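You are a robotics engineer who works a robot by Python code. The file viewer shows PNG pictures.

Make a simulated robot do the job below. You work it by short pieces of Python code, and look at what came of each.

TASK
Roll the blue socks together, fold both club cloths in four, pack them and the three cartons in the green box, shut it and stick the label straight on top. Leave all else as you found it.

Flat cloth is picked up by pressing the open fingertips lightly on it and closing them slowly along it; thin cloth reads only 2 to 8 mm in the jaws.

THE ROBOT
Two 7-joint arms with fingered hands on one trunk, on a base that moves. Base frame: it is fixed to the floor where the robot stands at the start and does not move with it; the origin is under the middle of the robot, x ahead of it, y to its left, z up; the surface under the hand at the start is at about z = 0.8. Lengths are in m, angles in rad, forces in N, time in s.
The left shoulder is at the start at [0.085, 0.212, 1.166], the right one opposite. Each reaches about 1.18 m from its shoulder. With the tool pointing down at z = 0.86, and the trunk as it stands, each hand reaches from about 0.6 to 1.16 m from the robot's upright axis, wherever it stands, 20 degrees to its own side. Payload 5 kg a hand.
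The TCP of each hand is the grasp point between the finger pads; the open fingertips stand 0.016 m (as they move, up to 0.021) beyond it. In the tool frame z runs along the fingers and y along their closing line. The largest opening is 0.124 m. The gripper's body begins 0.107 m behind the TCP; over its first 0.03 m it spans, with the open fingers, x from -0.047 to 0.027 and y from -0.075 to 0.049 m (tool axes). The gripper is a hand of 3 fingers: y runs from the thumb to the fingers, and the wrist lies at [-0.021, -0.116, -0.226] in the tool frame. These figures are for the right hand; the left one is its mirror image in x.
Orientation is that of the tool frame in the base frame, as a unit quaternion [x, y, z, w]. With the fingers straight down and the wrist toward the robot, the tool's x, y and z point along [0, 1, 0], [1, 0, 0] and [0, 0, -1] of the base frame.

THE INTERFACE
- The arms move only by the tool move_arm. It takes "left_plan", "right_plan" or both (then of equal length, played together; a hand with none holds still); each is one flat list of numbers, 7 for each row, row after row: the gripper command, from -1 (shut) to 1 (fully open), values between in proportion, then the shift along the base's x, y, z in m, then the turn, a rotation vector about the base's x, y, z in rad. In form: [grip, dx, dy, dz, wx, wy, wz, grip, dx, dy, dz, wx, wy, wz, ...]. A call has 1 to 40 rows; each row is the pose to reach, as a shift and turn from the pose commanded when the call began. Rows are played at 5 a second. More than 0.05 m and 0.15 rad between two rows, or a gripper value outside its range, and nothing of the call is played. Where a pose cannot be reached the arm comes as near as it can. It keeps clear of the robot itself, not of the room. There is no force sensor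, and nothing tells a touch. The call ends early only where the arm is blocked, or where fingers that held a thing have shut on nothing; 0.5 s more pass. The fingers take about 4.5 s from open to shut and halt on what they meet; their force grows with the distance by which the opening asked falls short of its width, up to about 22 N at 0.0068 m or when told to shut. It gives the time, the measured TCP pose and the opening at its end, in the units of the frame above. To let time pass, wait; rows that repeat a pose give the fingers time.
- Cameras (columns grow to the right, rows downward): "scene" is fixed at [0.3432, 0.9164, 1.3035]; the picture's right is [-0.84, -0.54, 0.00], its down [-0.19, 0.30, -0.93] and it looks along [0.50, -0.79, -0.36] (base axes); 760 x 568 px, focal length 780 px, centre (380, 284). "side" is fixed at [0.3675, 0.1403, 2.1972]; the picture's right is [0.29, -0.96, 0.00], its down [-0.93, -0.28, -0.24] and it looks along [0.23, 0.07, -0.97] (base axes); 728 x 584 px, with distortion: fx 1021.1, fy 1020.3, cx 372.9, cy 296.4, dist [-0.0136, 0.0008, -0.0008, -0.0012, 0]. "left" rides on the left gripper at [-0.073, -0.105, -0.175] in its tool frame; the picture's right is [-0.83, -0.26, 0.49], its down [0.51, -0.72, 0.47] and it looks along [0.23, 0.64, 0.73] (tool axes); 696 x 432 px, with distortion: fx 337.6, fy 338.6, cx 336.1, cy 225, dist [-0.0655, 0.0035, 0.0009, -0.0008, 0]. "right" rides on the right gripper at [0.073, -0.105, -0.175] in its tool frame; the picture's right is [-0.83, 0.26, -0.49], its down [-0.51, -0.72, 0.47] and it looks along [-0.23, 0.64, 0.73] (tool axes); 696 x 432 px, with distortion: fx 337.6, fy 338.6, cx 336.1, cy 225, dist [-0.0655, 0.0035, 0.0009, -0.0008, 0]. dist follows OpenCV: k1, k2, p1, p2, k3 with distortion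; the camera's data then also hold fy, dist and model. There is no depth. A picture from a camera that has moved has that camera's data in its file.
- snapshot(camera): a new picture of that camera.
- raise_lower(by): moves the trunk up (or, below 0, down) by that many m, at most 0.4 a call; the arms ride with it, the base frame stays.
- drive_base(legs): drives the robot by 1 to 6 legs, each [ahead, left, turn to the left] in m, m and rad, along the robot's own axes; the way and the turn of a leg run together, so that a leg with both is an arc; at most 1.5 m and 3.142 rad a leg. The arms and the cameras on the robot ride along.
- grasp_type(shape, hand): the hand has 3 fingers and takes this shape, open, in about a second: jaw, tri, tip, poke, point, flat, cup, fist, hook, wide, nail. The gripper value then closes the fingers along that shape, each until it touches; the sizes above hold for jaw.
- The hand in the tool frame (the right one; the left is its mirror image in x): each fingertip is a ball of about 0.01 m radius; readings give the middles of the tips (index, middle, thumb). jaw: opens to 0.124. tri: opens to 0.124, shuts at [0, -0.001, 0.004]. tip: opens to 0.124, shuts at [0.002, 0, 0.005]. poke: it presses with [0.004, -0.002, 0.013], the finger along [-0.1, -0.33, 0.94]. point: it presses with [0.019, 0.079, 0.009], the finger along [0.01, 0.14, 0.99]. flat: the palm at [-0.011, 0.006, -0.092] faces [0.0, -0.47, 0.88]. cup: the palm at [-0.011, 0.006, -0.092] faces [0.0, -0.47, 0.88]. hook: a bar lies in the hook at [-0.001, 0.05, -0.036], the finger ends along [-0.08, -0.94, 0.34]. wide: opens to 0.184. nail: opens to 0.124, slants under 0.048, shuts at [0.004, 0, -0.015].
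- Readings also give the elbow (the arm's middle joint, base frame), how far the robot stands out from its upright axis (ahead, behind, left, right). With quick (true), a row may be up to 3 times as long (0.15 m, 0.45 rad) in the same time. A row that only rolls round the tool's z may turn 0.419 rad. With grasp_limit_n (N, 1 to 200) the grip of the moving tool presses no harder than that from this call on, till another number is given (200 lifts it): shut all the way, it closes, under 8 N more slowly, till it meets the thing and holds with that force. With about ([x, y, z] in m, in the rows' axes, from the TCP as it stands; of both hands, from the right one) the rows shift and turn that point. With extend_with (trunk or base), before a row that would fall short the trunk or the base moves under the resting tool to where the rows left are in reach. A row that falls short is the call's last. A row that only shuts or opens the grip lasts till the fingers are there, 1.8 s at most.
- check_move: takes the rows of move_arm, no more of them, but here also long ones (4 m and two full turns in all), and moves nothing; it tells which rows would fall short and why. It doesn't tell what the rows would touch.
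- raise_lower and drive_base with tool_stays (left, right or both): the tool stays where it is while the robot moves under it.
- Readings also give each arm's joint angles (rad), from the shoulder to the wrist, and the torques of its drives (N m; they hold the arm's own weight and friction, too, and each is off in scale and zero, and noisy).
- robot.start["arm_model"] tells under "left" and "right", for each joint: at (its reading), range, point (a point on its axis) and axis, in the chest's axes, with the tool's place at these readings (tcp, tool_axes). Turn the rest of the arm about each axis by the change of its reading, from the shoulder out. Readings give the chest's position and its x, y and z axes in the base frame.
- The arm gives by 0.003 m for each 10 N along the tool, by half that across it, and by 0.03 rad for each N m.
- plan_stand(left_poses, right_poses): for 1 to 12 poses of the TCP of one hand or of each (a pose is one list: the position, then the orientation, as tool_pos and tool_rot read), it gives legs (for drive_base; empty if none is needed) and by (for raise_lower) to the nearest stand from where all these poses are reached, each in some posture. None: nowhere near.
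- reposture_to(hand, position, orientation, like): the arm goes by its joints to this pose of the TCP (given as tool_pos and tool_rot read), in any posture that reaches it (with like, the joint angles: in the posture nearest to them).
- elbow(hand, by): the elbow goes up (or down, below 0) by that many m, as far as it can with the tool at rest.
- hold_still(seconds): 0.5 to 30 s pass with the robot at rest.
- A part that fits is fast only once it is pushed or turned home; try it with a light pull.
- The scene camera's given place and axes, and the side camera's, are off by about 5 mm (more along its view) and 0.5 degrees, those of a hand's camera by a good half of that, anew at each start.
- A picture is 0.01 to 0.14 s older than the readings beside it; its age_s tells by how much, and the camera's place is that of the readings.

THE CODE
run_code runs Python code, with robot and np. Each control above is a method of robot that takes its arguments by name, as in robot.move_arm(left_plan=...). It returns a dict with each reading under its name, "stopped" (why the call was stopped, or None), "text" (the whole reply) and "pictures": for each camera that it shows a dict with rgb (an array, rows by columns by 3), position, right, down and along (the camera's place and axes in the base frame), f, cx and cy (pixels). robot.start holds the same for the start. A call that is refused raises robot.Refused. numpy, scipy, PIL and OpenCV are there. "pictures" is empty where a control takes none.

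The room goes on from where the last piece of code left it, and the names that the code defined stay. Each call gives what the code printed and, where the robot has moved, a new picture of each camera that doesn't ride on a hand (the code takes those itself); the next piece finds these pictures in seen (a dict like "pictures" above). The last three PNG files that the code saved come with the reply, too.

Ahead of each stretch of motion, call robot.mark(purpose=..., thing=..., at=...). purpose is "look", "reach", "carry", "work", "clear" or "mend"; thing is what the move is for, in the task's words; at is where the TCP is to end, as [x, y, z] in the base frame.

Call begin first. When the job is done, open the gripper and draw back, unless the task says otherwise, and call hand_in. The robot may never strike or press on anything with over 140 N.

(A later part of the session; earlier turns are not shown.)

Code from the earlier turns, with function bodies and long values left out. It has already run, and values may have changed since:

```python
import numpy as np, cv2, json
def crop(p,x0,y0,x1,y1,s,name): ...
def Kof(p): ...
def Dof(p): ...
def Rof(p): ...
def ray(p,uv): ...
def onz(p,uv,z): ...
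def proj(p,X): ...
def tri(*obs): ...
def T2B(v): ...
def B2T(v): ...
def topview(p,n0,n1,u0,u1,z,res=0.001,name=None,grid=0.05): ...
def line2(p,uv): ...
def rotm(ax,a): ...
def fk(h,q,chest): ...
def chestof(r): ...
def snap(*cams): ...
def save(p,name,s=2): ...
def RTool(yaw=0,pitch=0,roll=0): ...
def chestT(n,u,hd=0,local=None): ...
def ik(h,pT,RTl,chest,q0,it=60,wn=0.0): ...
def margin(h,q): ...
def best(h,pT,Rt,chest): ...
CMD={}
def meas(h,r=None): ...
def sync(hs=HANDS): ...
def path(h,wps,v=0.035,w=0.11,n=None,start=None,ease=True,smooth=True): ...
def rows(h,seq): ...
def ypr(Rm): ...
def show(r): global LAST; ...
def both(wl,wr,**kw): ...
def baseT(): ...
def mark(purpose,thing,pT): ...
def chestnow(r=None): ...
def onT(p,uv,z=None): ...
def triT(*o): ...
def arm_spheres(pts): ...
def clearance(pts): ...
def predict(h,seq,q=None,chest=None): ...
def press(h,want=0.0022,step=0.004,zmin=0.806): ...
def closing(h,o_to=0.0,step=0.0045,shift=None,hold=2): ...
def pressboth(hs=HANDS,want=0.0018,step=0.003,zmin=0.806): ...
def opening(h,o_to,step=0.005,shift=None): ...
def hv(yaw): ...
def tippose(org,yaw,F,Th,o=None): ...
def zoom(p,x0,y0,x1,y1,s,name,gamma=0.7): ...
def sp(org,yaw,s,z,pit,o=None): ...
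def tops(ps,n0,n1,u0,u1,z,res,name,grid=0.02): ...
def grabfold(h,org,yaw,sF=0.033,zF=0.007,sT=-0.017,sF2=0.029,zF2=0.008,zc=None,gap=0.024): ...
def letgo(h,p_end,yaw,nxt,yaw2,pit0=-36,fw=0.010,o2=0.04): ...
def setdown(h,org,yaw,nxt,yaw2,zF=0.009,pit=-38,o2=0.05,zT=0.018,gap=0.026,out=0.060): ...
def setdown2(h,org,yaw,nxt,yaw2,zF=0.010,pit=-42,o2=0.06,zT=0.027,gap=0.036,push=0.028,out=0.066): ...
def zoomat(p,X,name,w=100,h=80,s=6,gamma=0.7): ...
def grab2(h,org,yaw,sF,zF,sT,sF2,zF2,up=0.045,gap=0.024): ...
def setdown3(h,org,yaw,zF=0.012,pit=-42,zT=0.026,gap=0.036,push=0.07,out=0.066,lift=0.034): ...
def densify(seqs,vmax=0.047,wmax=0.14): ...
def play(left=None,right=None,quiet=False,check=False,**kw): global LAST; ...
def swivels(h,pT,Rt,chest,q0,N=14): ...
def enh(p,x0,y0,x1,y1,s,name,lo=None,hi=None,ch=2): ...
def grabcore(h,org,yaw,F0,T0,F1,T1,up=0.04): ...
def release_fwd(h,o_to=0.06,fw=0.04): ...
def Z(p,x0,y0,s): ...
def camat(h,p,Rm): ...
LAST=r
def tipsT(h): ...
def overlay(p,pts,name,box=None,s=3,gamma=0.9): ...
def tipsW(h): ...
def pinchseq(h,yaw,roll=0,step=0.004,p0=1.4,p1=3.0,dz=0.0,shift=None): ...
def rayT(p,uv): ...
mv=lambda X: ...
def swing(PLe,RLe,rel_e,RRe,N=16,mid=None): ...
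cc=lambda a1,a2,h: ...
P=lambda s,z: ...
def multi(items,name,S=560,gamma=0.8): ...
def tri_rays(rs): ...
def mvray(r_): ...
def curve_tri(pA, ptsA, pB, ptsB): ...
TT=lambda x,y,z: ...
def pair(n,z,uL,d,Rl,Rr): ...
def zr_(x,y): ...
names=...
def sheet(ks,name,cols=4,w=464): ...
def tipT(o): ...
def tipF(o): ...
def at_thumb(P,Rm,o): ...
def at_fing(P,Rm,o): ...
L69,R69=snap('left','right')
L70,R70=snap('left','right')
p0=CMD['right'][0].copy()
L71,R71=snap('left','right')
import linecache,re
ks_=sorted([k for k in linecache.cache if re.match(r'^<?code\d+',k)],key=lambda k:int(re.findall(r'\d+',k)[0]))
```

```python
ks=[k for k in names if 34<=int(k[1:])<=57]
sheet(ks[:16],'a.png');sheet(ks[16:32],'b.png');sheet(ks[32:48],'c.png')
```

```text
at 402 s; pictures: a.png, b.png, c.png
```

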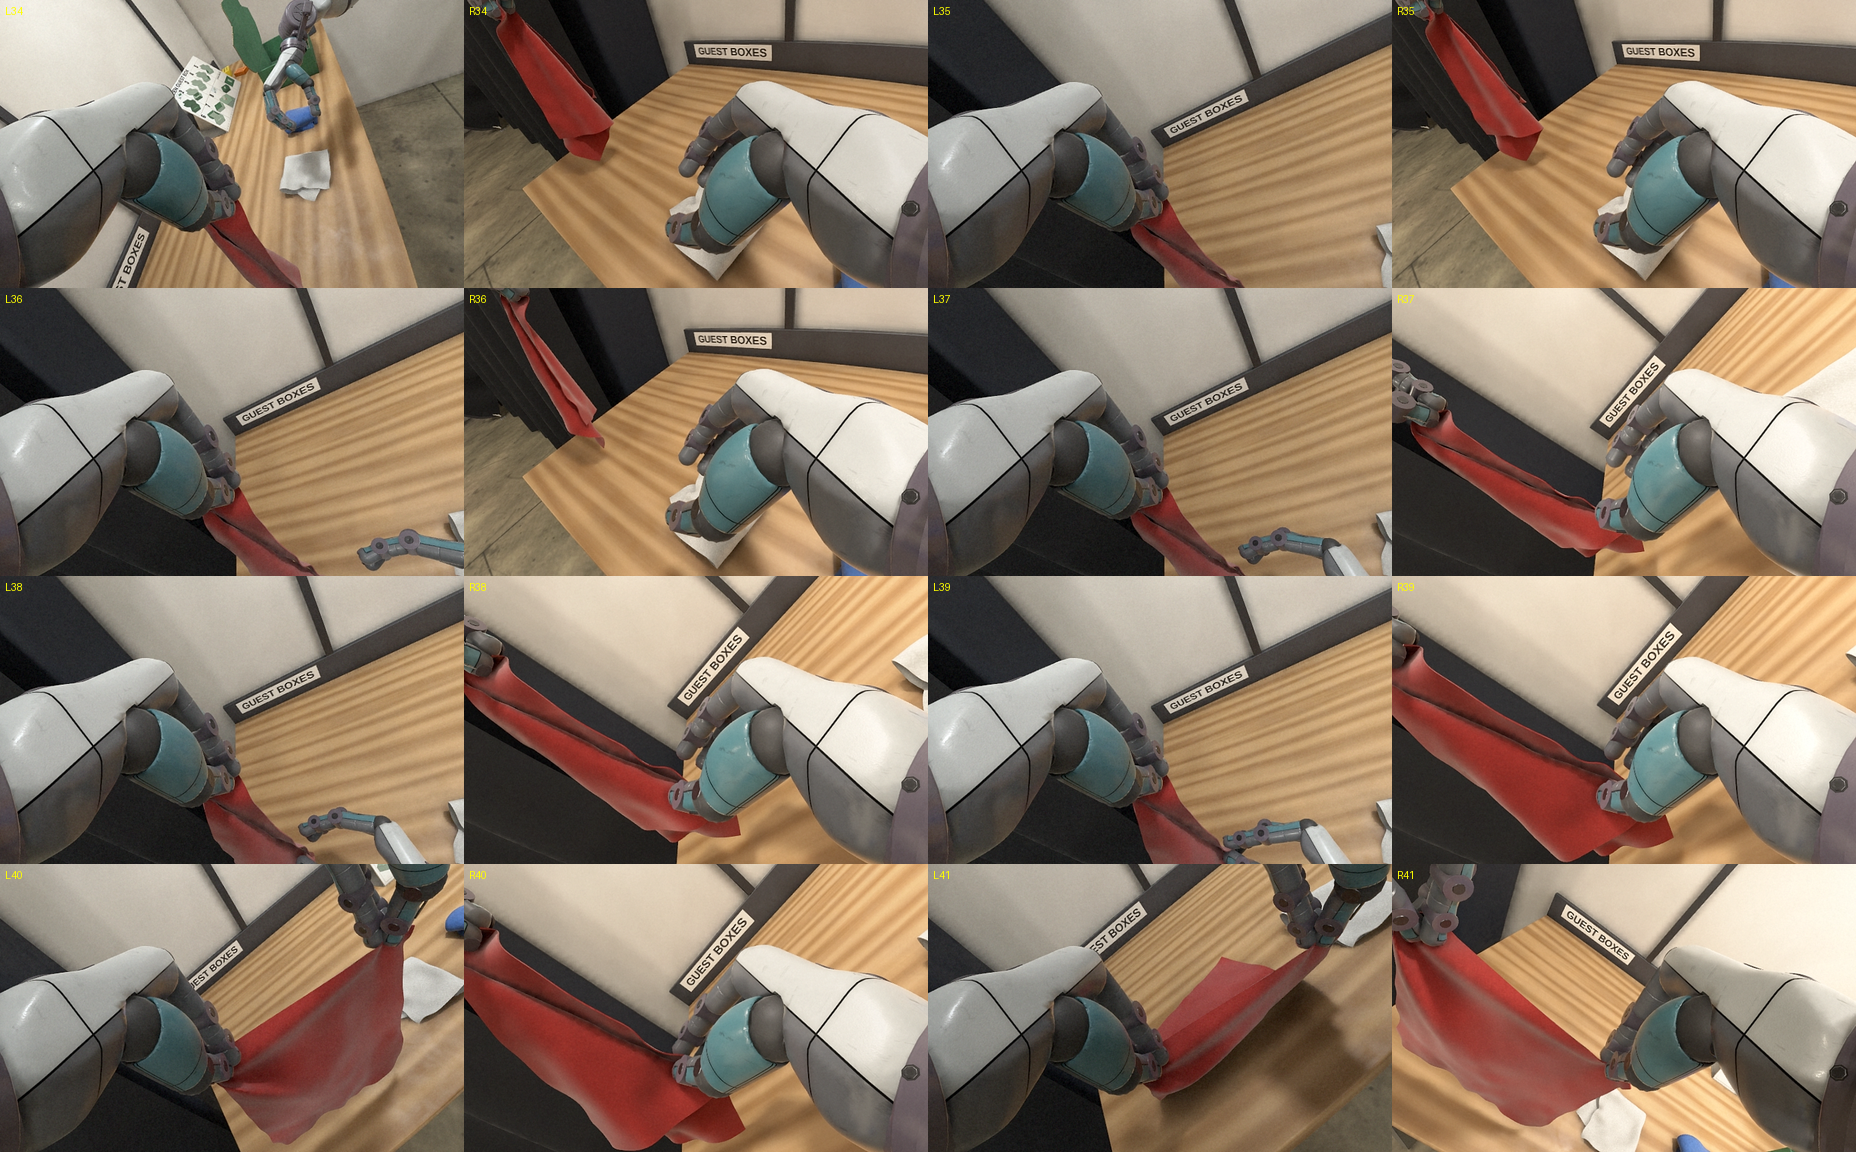

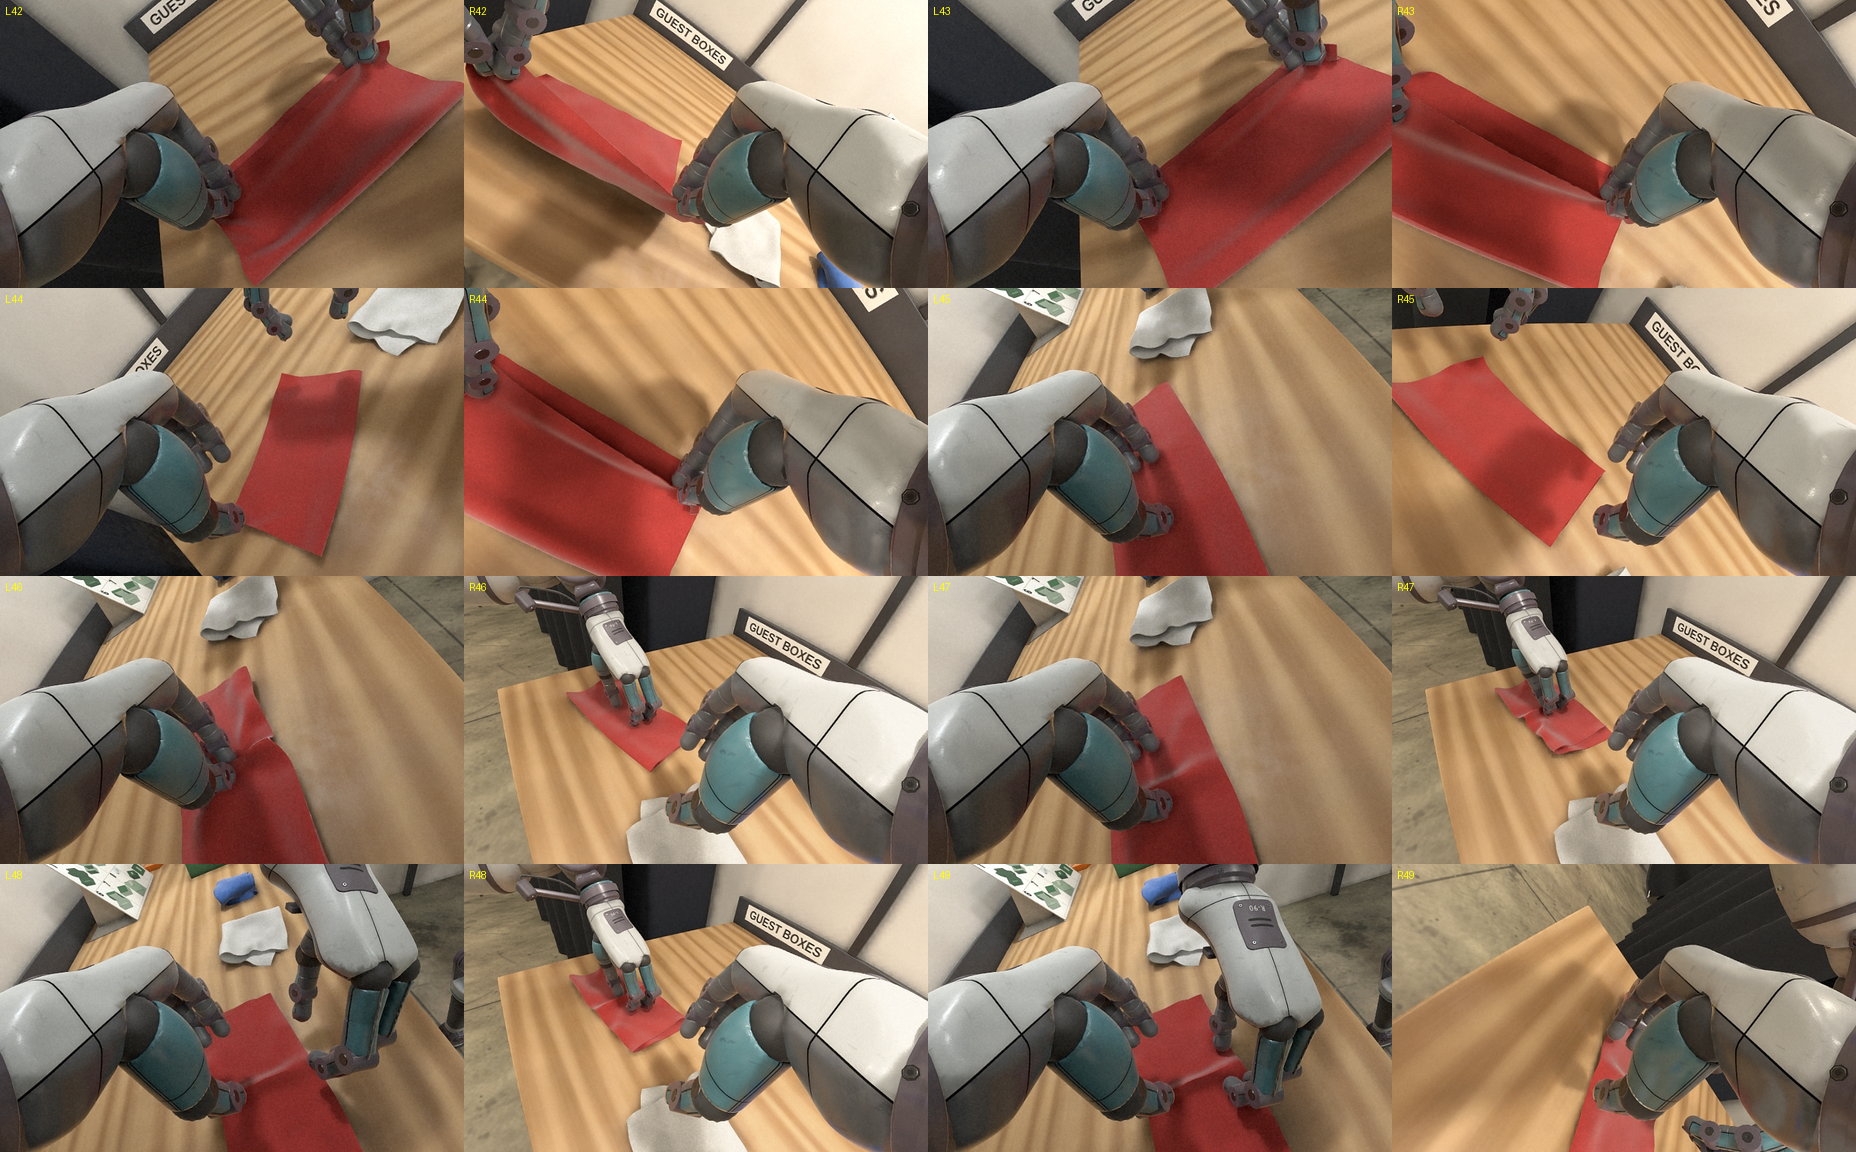

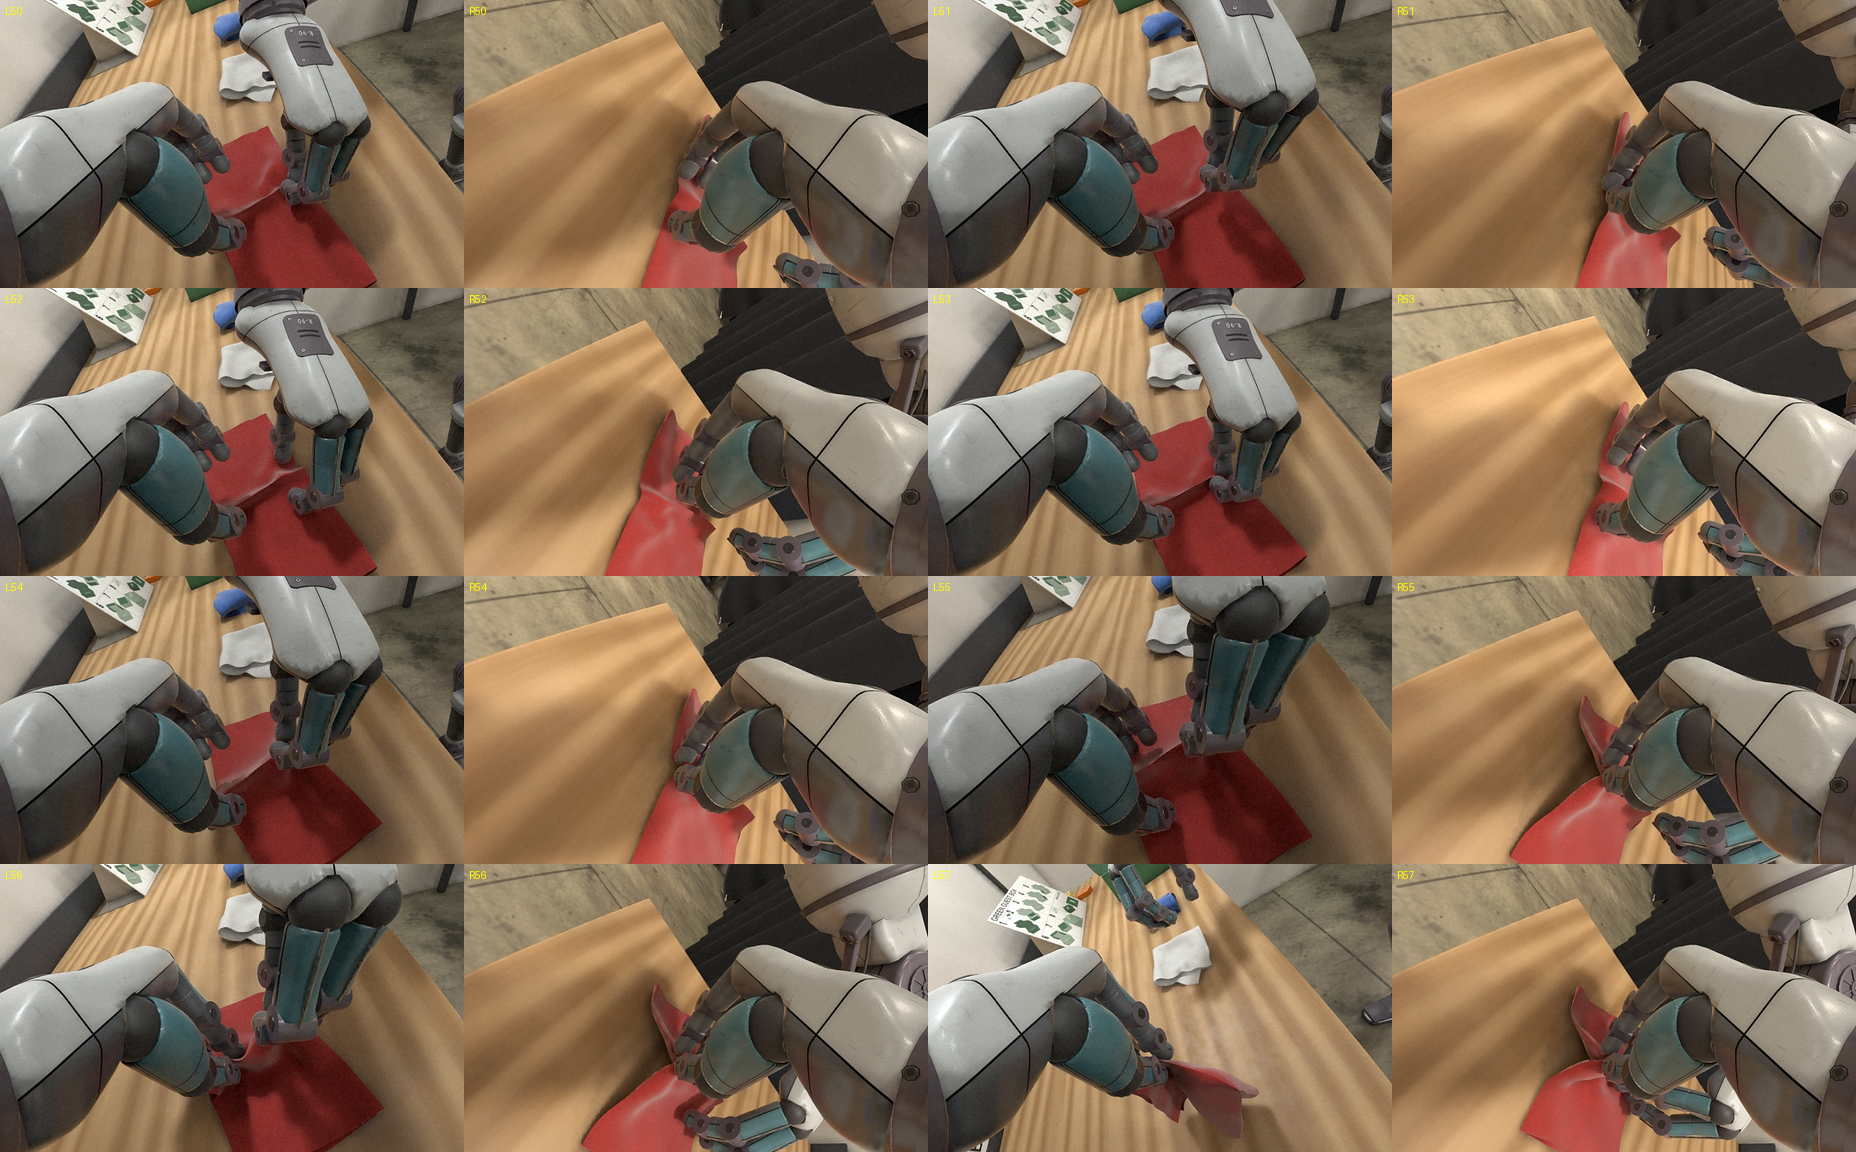

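```python
ks=[k for k in names if 8<=int(k[1:])<=15]
sheet(ks[:16],'a.png')
```

```text
at 402 s; pictures: a.png
```

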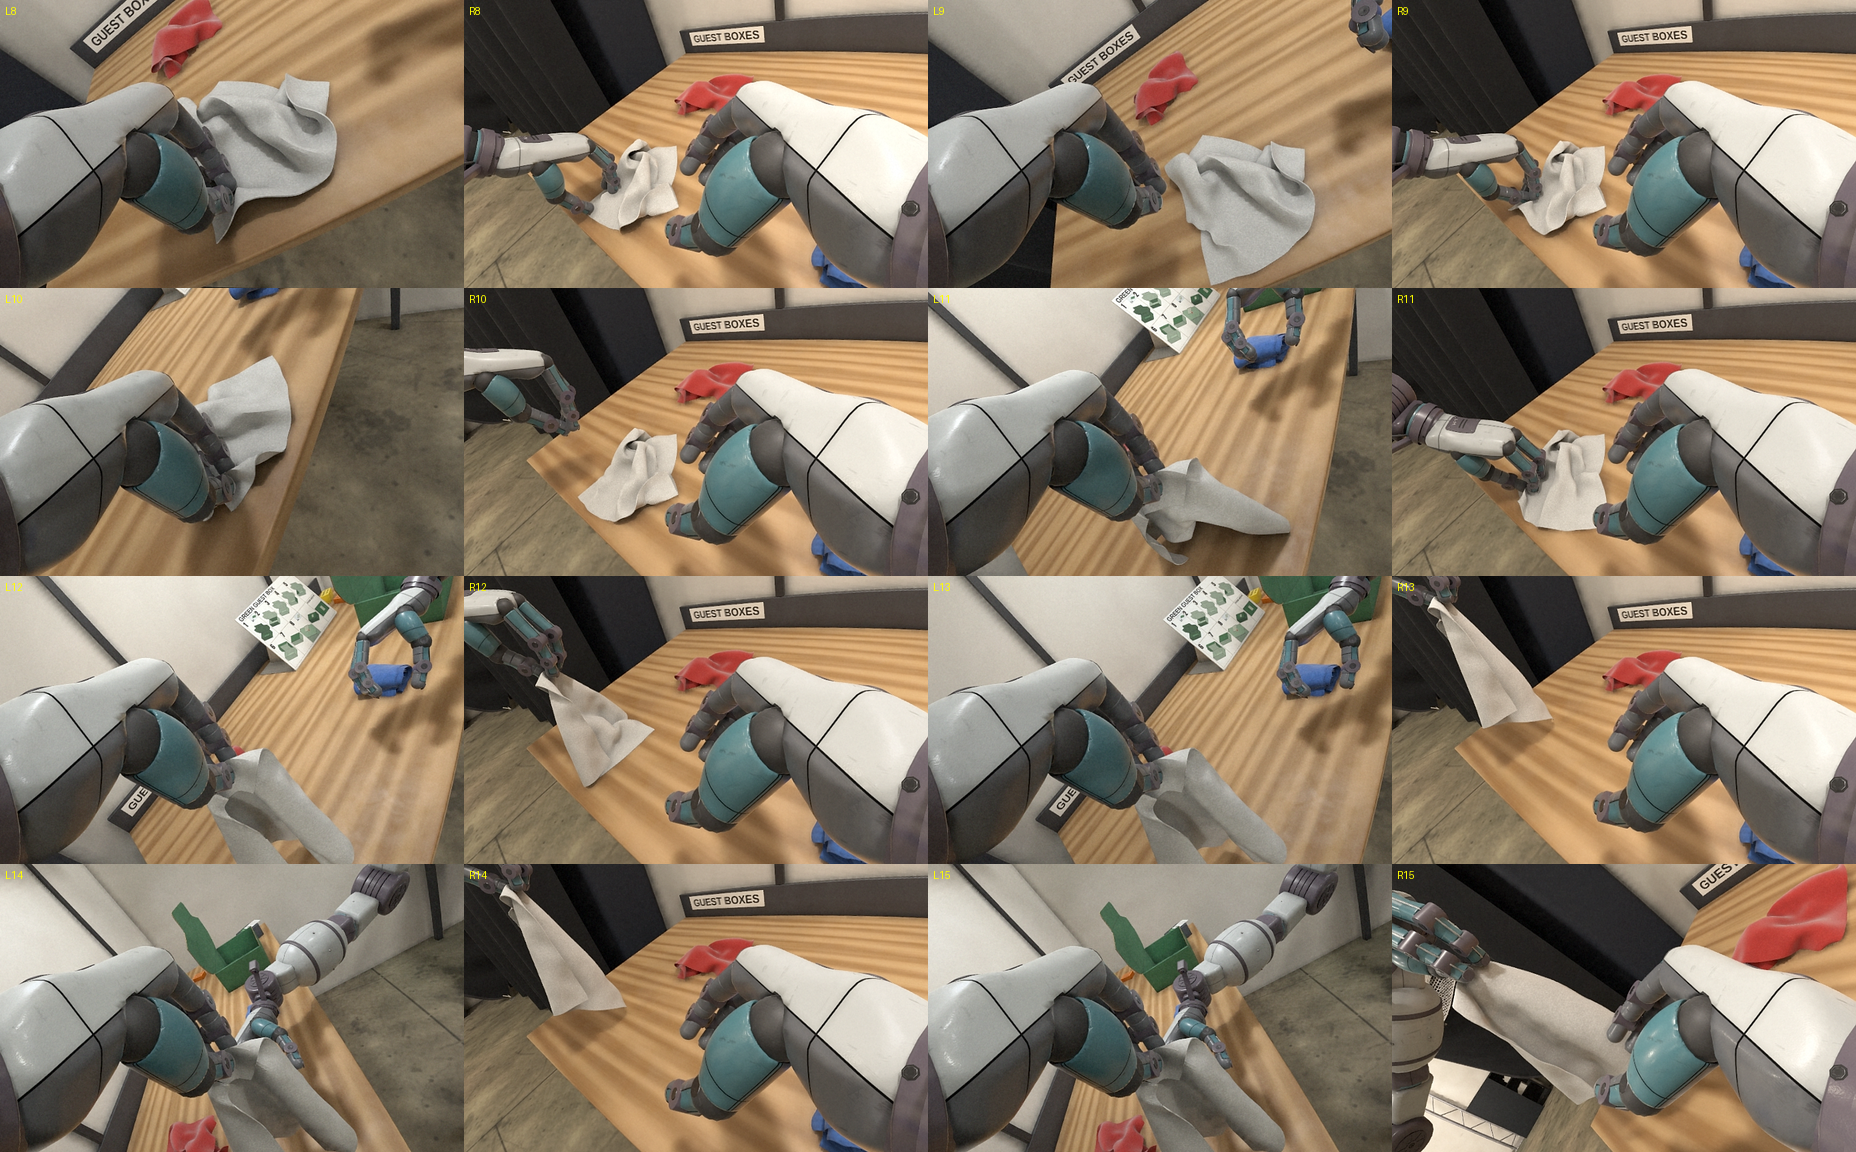

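```python
wl=[((0.70,0.985,0.945),RTool(-88,-6,0),None),((0.70,1.018,0.91),RTool(-88,-14,0),None),((0.70,0.975,0.862),RTool(-90,-20,0),None),((0.70,0.925,0.826),RTool(-90,-20,0),None)]
sl=path('left',wl,v=0.02)
predict('left',sl)
Rw=RTool(80,-0.5,0)
p1=at_thumb((0.643,0.697,0.823),Rw,0.038)
sr=path('right',[(CMD['right'][0]+[-0.008,0,0.016],None,0.038),(p1[0]+[0,0,0.018],Rw,0.038),p1],v=0.012)
print(len(sl),len(sr),p1[0])
tp=[p1[0]+Rw@np.array(t) for t in ([0.008,0.0295,0.005],[-0.016,0.03,0.005],[0,-0.0307,0.004])]
overlay(R71,[[t[0],t[1],0.808] for t in tp],'a.png',(130,200,400,432),3.5)
```

```text
left q [ 1.04  0.56 -1.04  1.24  1.26 -1.35 -1.07] elbow [0.329 1.156 1.127] err 0.0003 margin 0.57 {}
16 6 [0.6483 0.7273 0.8267]
at 402 s; pictures: a.png
```

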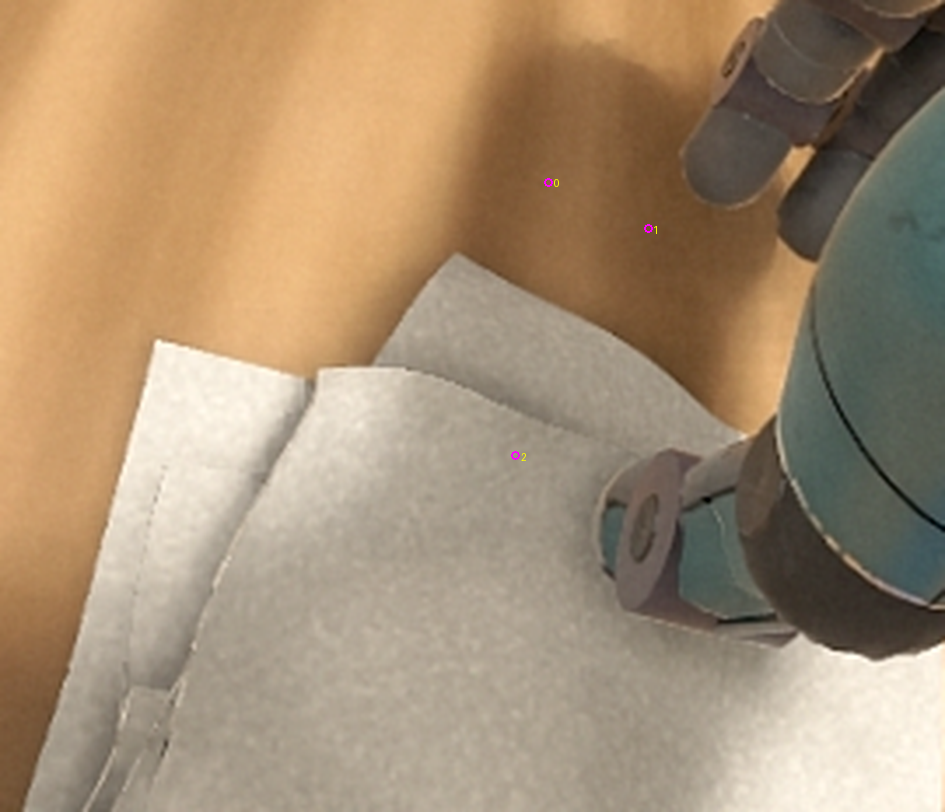

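```python
p1=at_thumb((0.636,0.699,0.8215),Rw,0.038)
sr=path('right',[(CMD['right'][0]+[-0.01,0,0.016],None,0.038),(p1[0]+[0,0,0.018],Rw,0.038),p1],n=10)
mark('mend','white club cloth',p1[0])
play(left=sl,right=sr)
press('right',want=0.0035,step=0.003,zmin=0.814)
print(np.round(tipsW('right'),4))
L72,R72=snap('left','right')
save(L72,'a.png',1.6);save(R72,'b.png',1.6)
```

```text
stopped: None clock 406.1
left [0.6989 0.9246 0.8287] ypr [-89.7 -19.8   0.2] err mm [-1.1 -0.4  2.7] open 0.0 elbow [0.328 1.16  1.128] 
   q [1.038, 0.567, -1.042, 1.248, 1.269, -1.349, -1.058] tq [40.1, 6.95, 9.03, 6.21, 0.76, 0.75, -0.29]
right [0.6409 0.729  0.8255] ypr [80.1 -0.5  0. ] err mm [-0.4 -0.3  0.3] open 0.0378 elbow [0.346 0.294 1.133] 
   q [1.093, 0.531, -1.323, 1.45, 1.436, -0.888, -0.665] tq [37.63, 2.03, 12.98, 10.82, 0.62, 0.49, -0.65]
right z cmd 0.8222 meas 0.8233 tq 37.01
right z cmd 0.8188 meas 0.8229 tq 33.43
[[0.638  0.7597 0.8173]
 [0.661  0.7548 0.8169]
 [0.6356 0.6996 0.8195]]
at 408 s; pictures: scene, side, a.png, b.png
```

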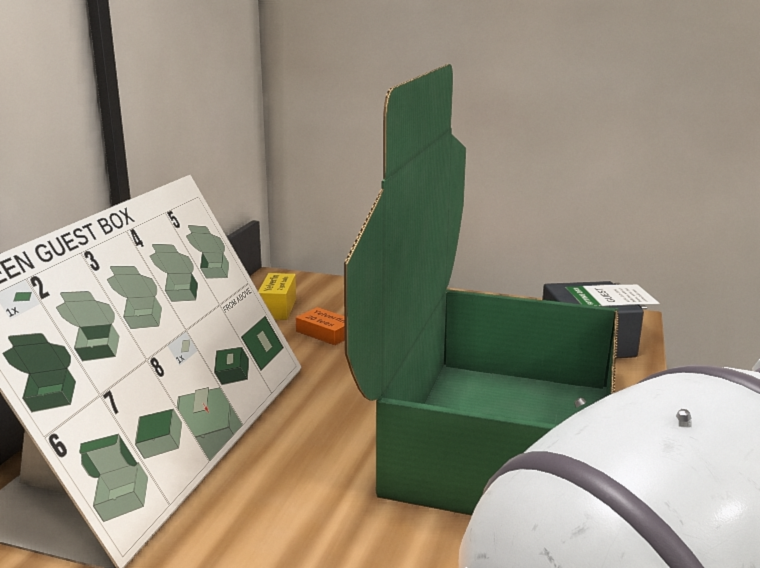

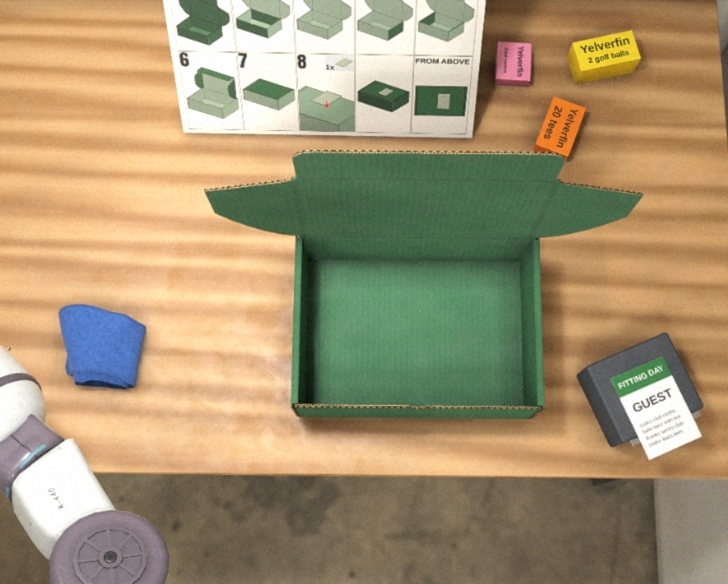

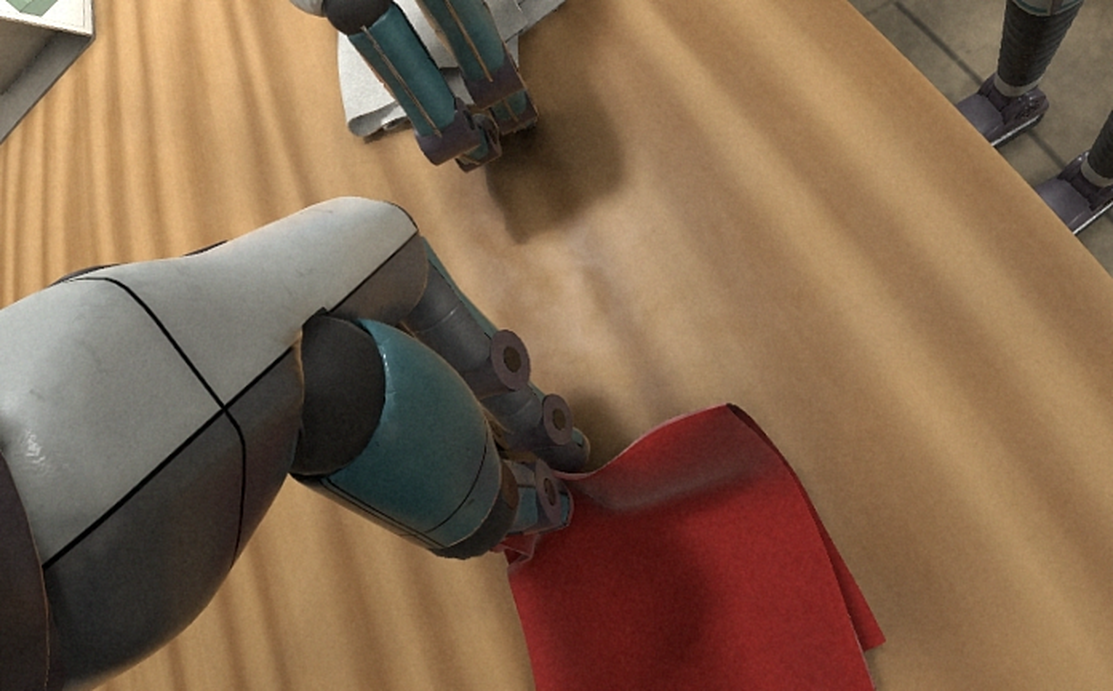

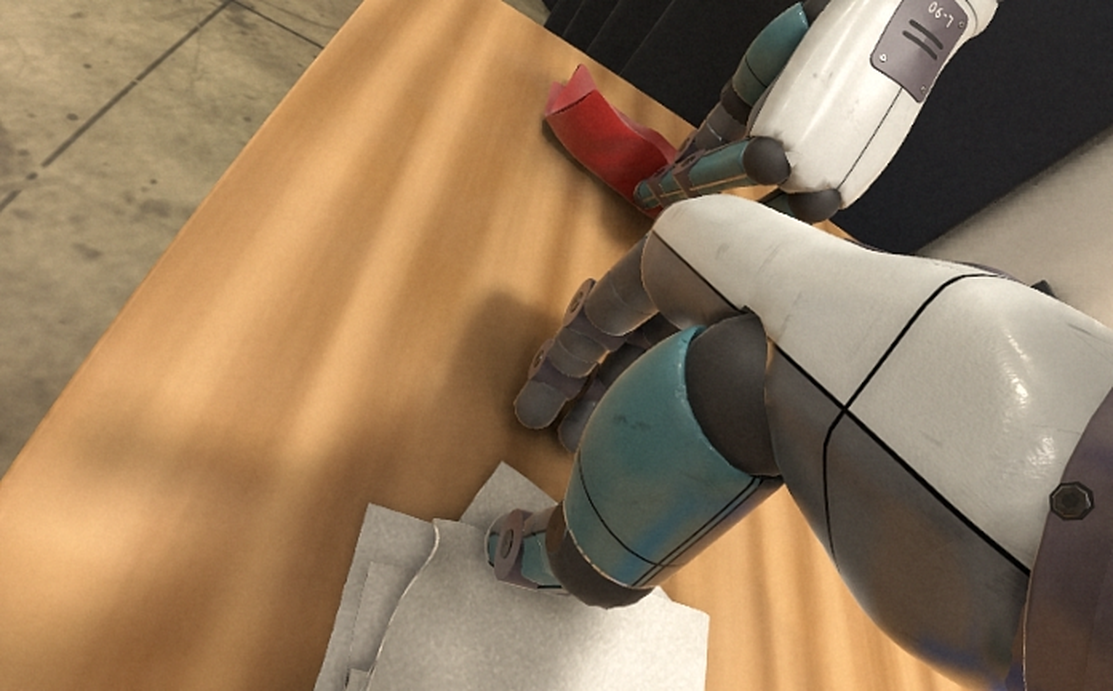

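```python
sr=pinchseq('right',80,0,step=0.004,p0=-0.5,p1=0.5,dz=0.0,shift=-0.016*hv(80))
sl=[]
p,Rm,o=CMD['left']
th=p+Rm@np.array([0,-0.008,0.004])
for k,o in enumerate([0.012,0.018,0.024,0.030,0.036]):
    sl.append(at_thumb(th+[0,0,0.0005*k],RTool(-90,-20+1.6*k,0),o))
st=list(sl[-1])
sl+=path('left',[(st[0]+[0,0.002,0.03],None,None),((0.69,0.93,0.90),RTool(-80,-3,0),0.04)],v=0.025,start=st)
print(len(sl),len(sr))
mark('mend','white club cloth',sr[-1][0])
play(left=sl,right=sr)
print(LAST['right_fingertips'])
L73,R73=snap('left','right')
multi([(L73,(280,200,620,432)),(R73,(200,220,440,432))],'a.png',S=780);zoom(R73,300,10,520,170,4,'b.png',0.7)
```

```text
10 8
stopped: None clock 410.2
left [0.6886 0.93   0.9027] ypr [-79.3  -3.    0.2] err mm [-1.4 -0.   2.7] open 0.0381 elbow [0.285 1.215 1.13 ] 
   q [0.96, 0.696, -0.864, 1.401, 1.477, -1.26, -0.965] tq [37.92, 9.11, 8.68, 6.88, 1.27, 1.01, -0.09]
right [0.6386 0.713  0.824 ] ypr [80.   0.4 -0.4] err mm [ 0.1 -0.6  5.2] open 0.0 elbow [0.337 0.28  1.131] 
   q [1.075, 0.562, -1.307, 1.468, 1.449, -0.874, -0.691] tq [33.0, 2.79, 8.83, 8.81, -0.23, 0.19, -0.79]
[[0.0079, 0.0048, 0.0057], [-0.0151, 0.0019, 0.0054], [-0.0001, -0.0104, 0.0054]]
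at 410 s; pictures: scene, side, a.png, b.png
```

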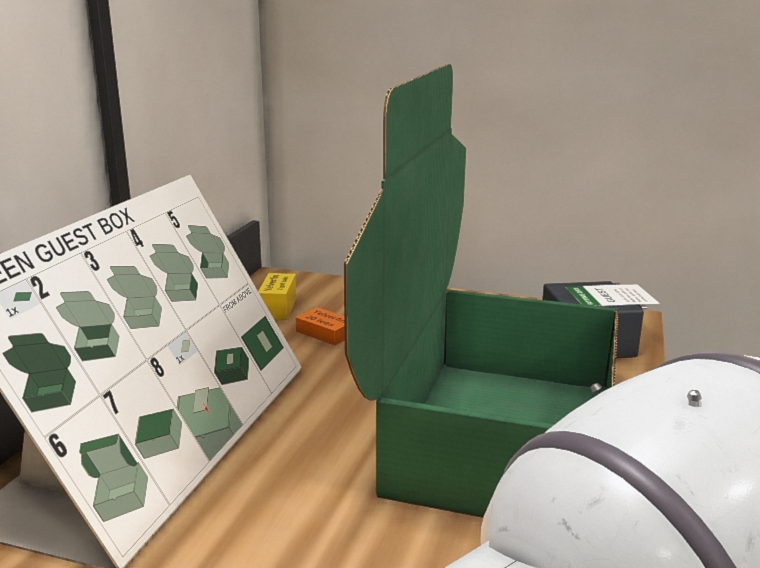

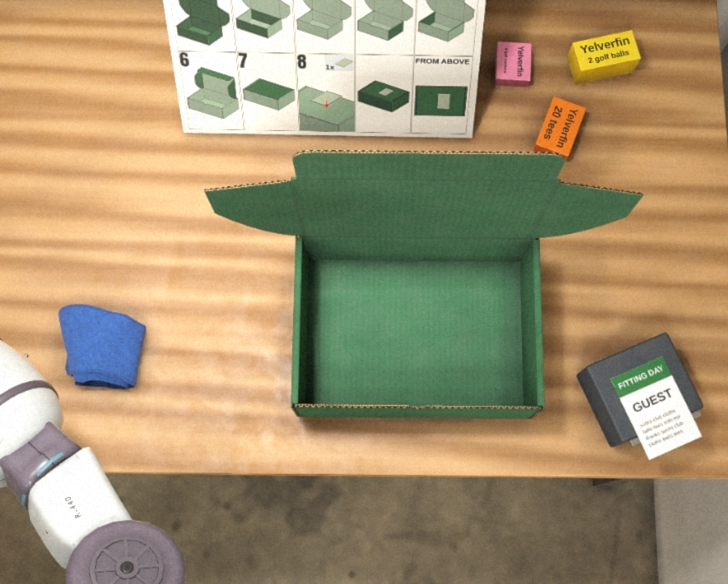

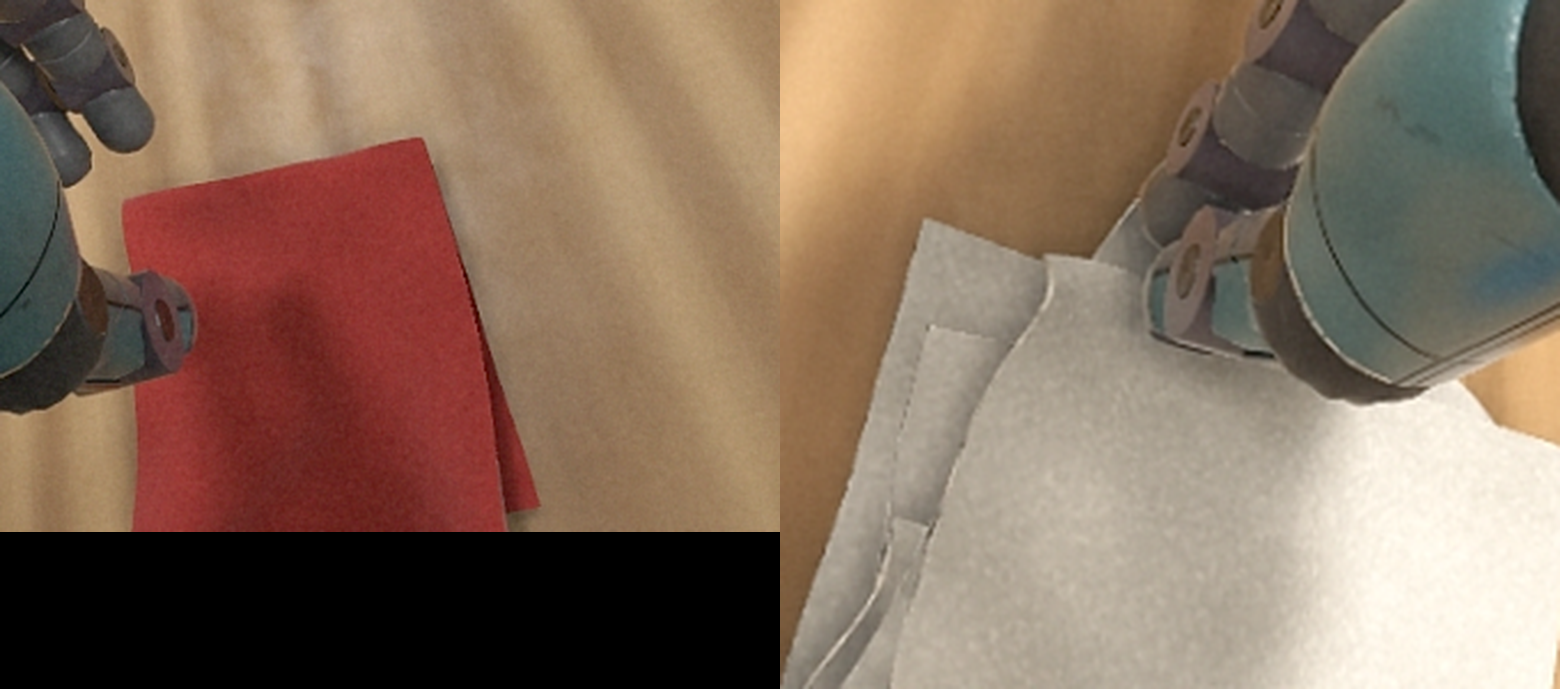

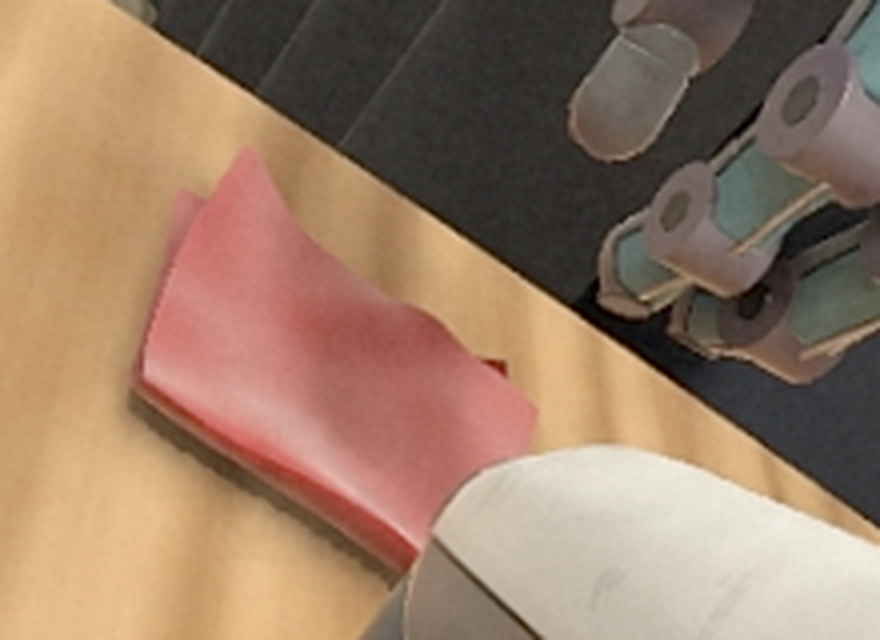

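```python
p=CMD['right'][0]
sr=path('right',[(p+[0,0,0.03],None,0.04),((0.60,0.62,0.91),RTool(55,3,12),0.04),((0.58,0.54,0.95),RTool(38,3,32),0.04)],v=0.03)
sl=path('left',[((0.675,0.84,0.915),RTool(-50,0,0),0.04),((0.655,0.715,0.875),RTool(-13,1.4,0),0.034)],n=len(sr)+3)
predict('left',sl);predict('right',sr)
print([float(round(np.linalg.norm(a[0]-b[0]),3)) for a,b in zip(sl,sr+[sr[-1]]*3)])
```

```text
left q [ 0.75  0.42 -0.91  1.76  0.31 -1.29  0.72] elbow [0.263 1.099 1.021] err 0.0 margin 0.72 {}
right q [ 0.94  1.03 -1.09  1.76  1.79 -0.77 -0.09] elbow [0.199 0.112 1.194] err 0.0002 margin 0.75 {}
[0.224, 0.211, 0.205, 0.21, 0.22, 0.231, 0.237, 0.239, 0.24, 0.24, 0.238, 0.235, 0.223, 0.213, 0.205]
at 410 s; pictures: none, as the robot has not moved
```

```python
mark('mend','white club cloth',(0.655,0.715,0.875))
play(left=sl,right=sr,quiet=True)
r=robot.grasp_type(shape='tip',hand='left');show(r);print(r['text'][:600]);print(r['left_fingertips'])
L74,R74=snap('left','right')
save(L74,'a.png',1.6);save(R74,'c.png',1.6)
tops([L74,R74],0.55,0.75,0.60,0.78,0.807,0.0003,'b.png')
```

```text
stopped: None clock 414.7
left [0.6532 0.7147 0.8779] ypr [-12.1   1.6  -0.1] err mm [-1.8 -0.3  2.9] open 0.1188 elbow [0.258 1.094 1.015] 
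   q [0.731, 0.408, -0.881, 1.773, 0.29, -1.307, 0.714] tq [33.89, 2.4, 5.92, 10.98, -0.63, 1.85, -0.14]
right [0.5802 0.5393 0.9503] ypr [38.1  3.2 31.6] err mm [ 0.2 -0.7  0.3] open 0.0399 elbow [0.198 0.112 1.196] 
   q [0.935, 1.03, -1.089, 1.763, 1.78, -0.761, -0.093] tq [29.49, 16.31, 14.57, 9.62, 0.7, 0.61, -0.76]
clock: 414.7
left_tool_pos: [0.4275, 0.8687, 0.8779]
left_tool_rot: [0.681, 0.732, 0.01, 0.01]
left_opening: 0.1188
left_shape: tip
left_fingertips: [[-0.001, 0.0692, 0.0041], [0.0131, -0.004, -0.0544], [0.0004, -0.071, 0.0038]]
left_joint angles: [0.731, 0.408, -0.881, 1.773, 0.29, -1.307, 0.714]
left_joint torques: [33.89, 2.4, 5.92, 10.98, -0.63, 1.85, -0.14]
left_elbow: [-0.0578, 1.1221, 1.0149]
right_tool_pos: [0.4064, 0.6799, 0.9503]
right_tool_rot: [0.302, 0.913, 0.109, -0.251]
right_opening: 0.0399
right_shape: jaw
right_fingertips: [[0.0082, 0.0286, 0.0048], [-0.016, 0.03, 0.0051], [0
[[-0.001, 0.0692, 0.0041], [0.0131, -0.004, -0.0544], [0.0004, -0.071, 0.0038]]
at 415 s; pictures: scene, side, c.png, _t.png, b.png
```

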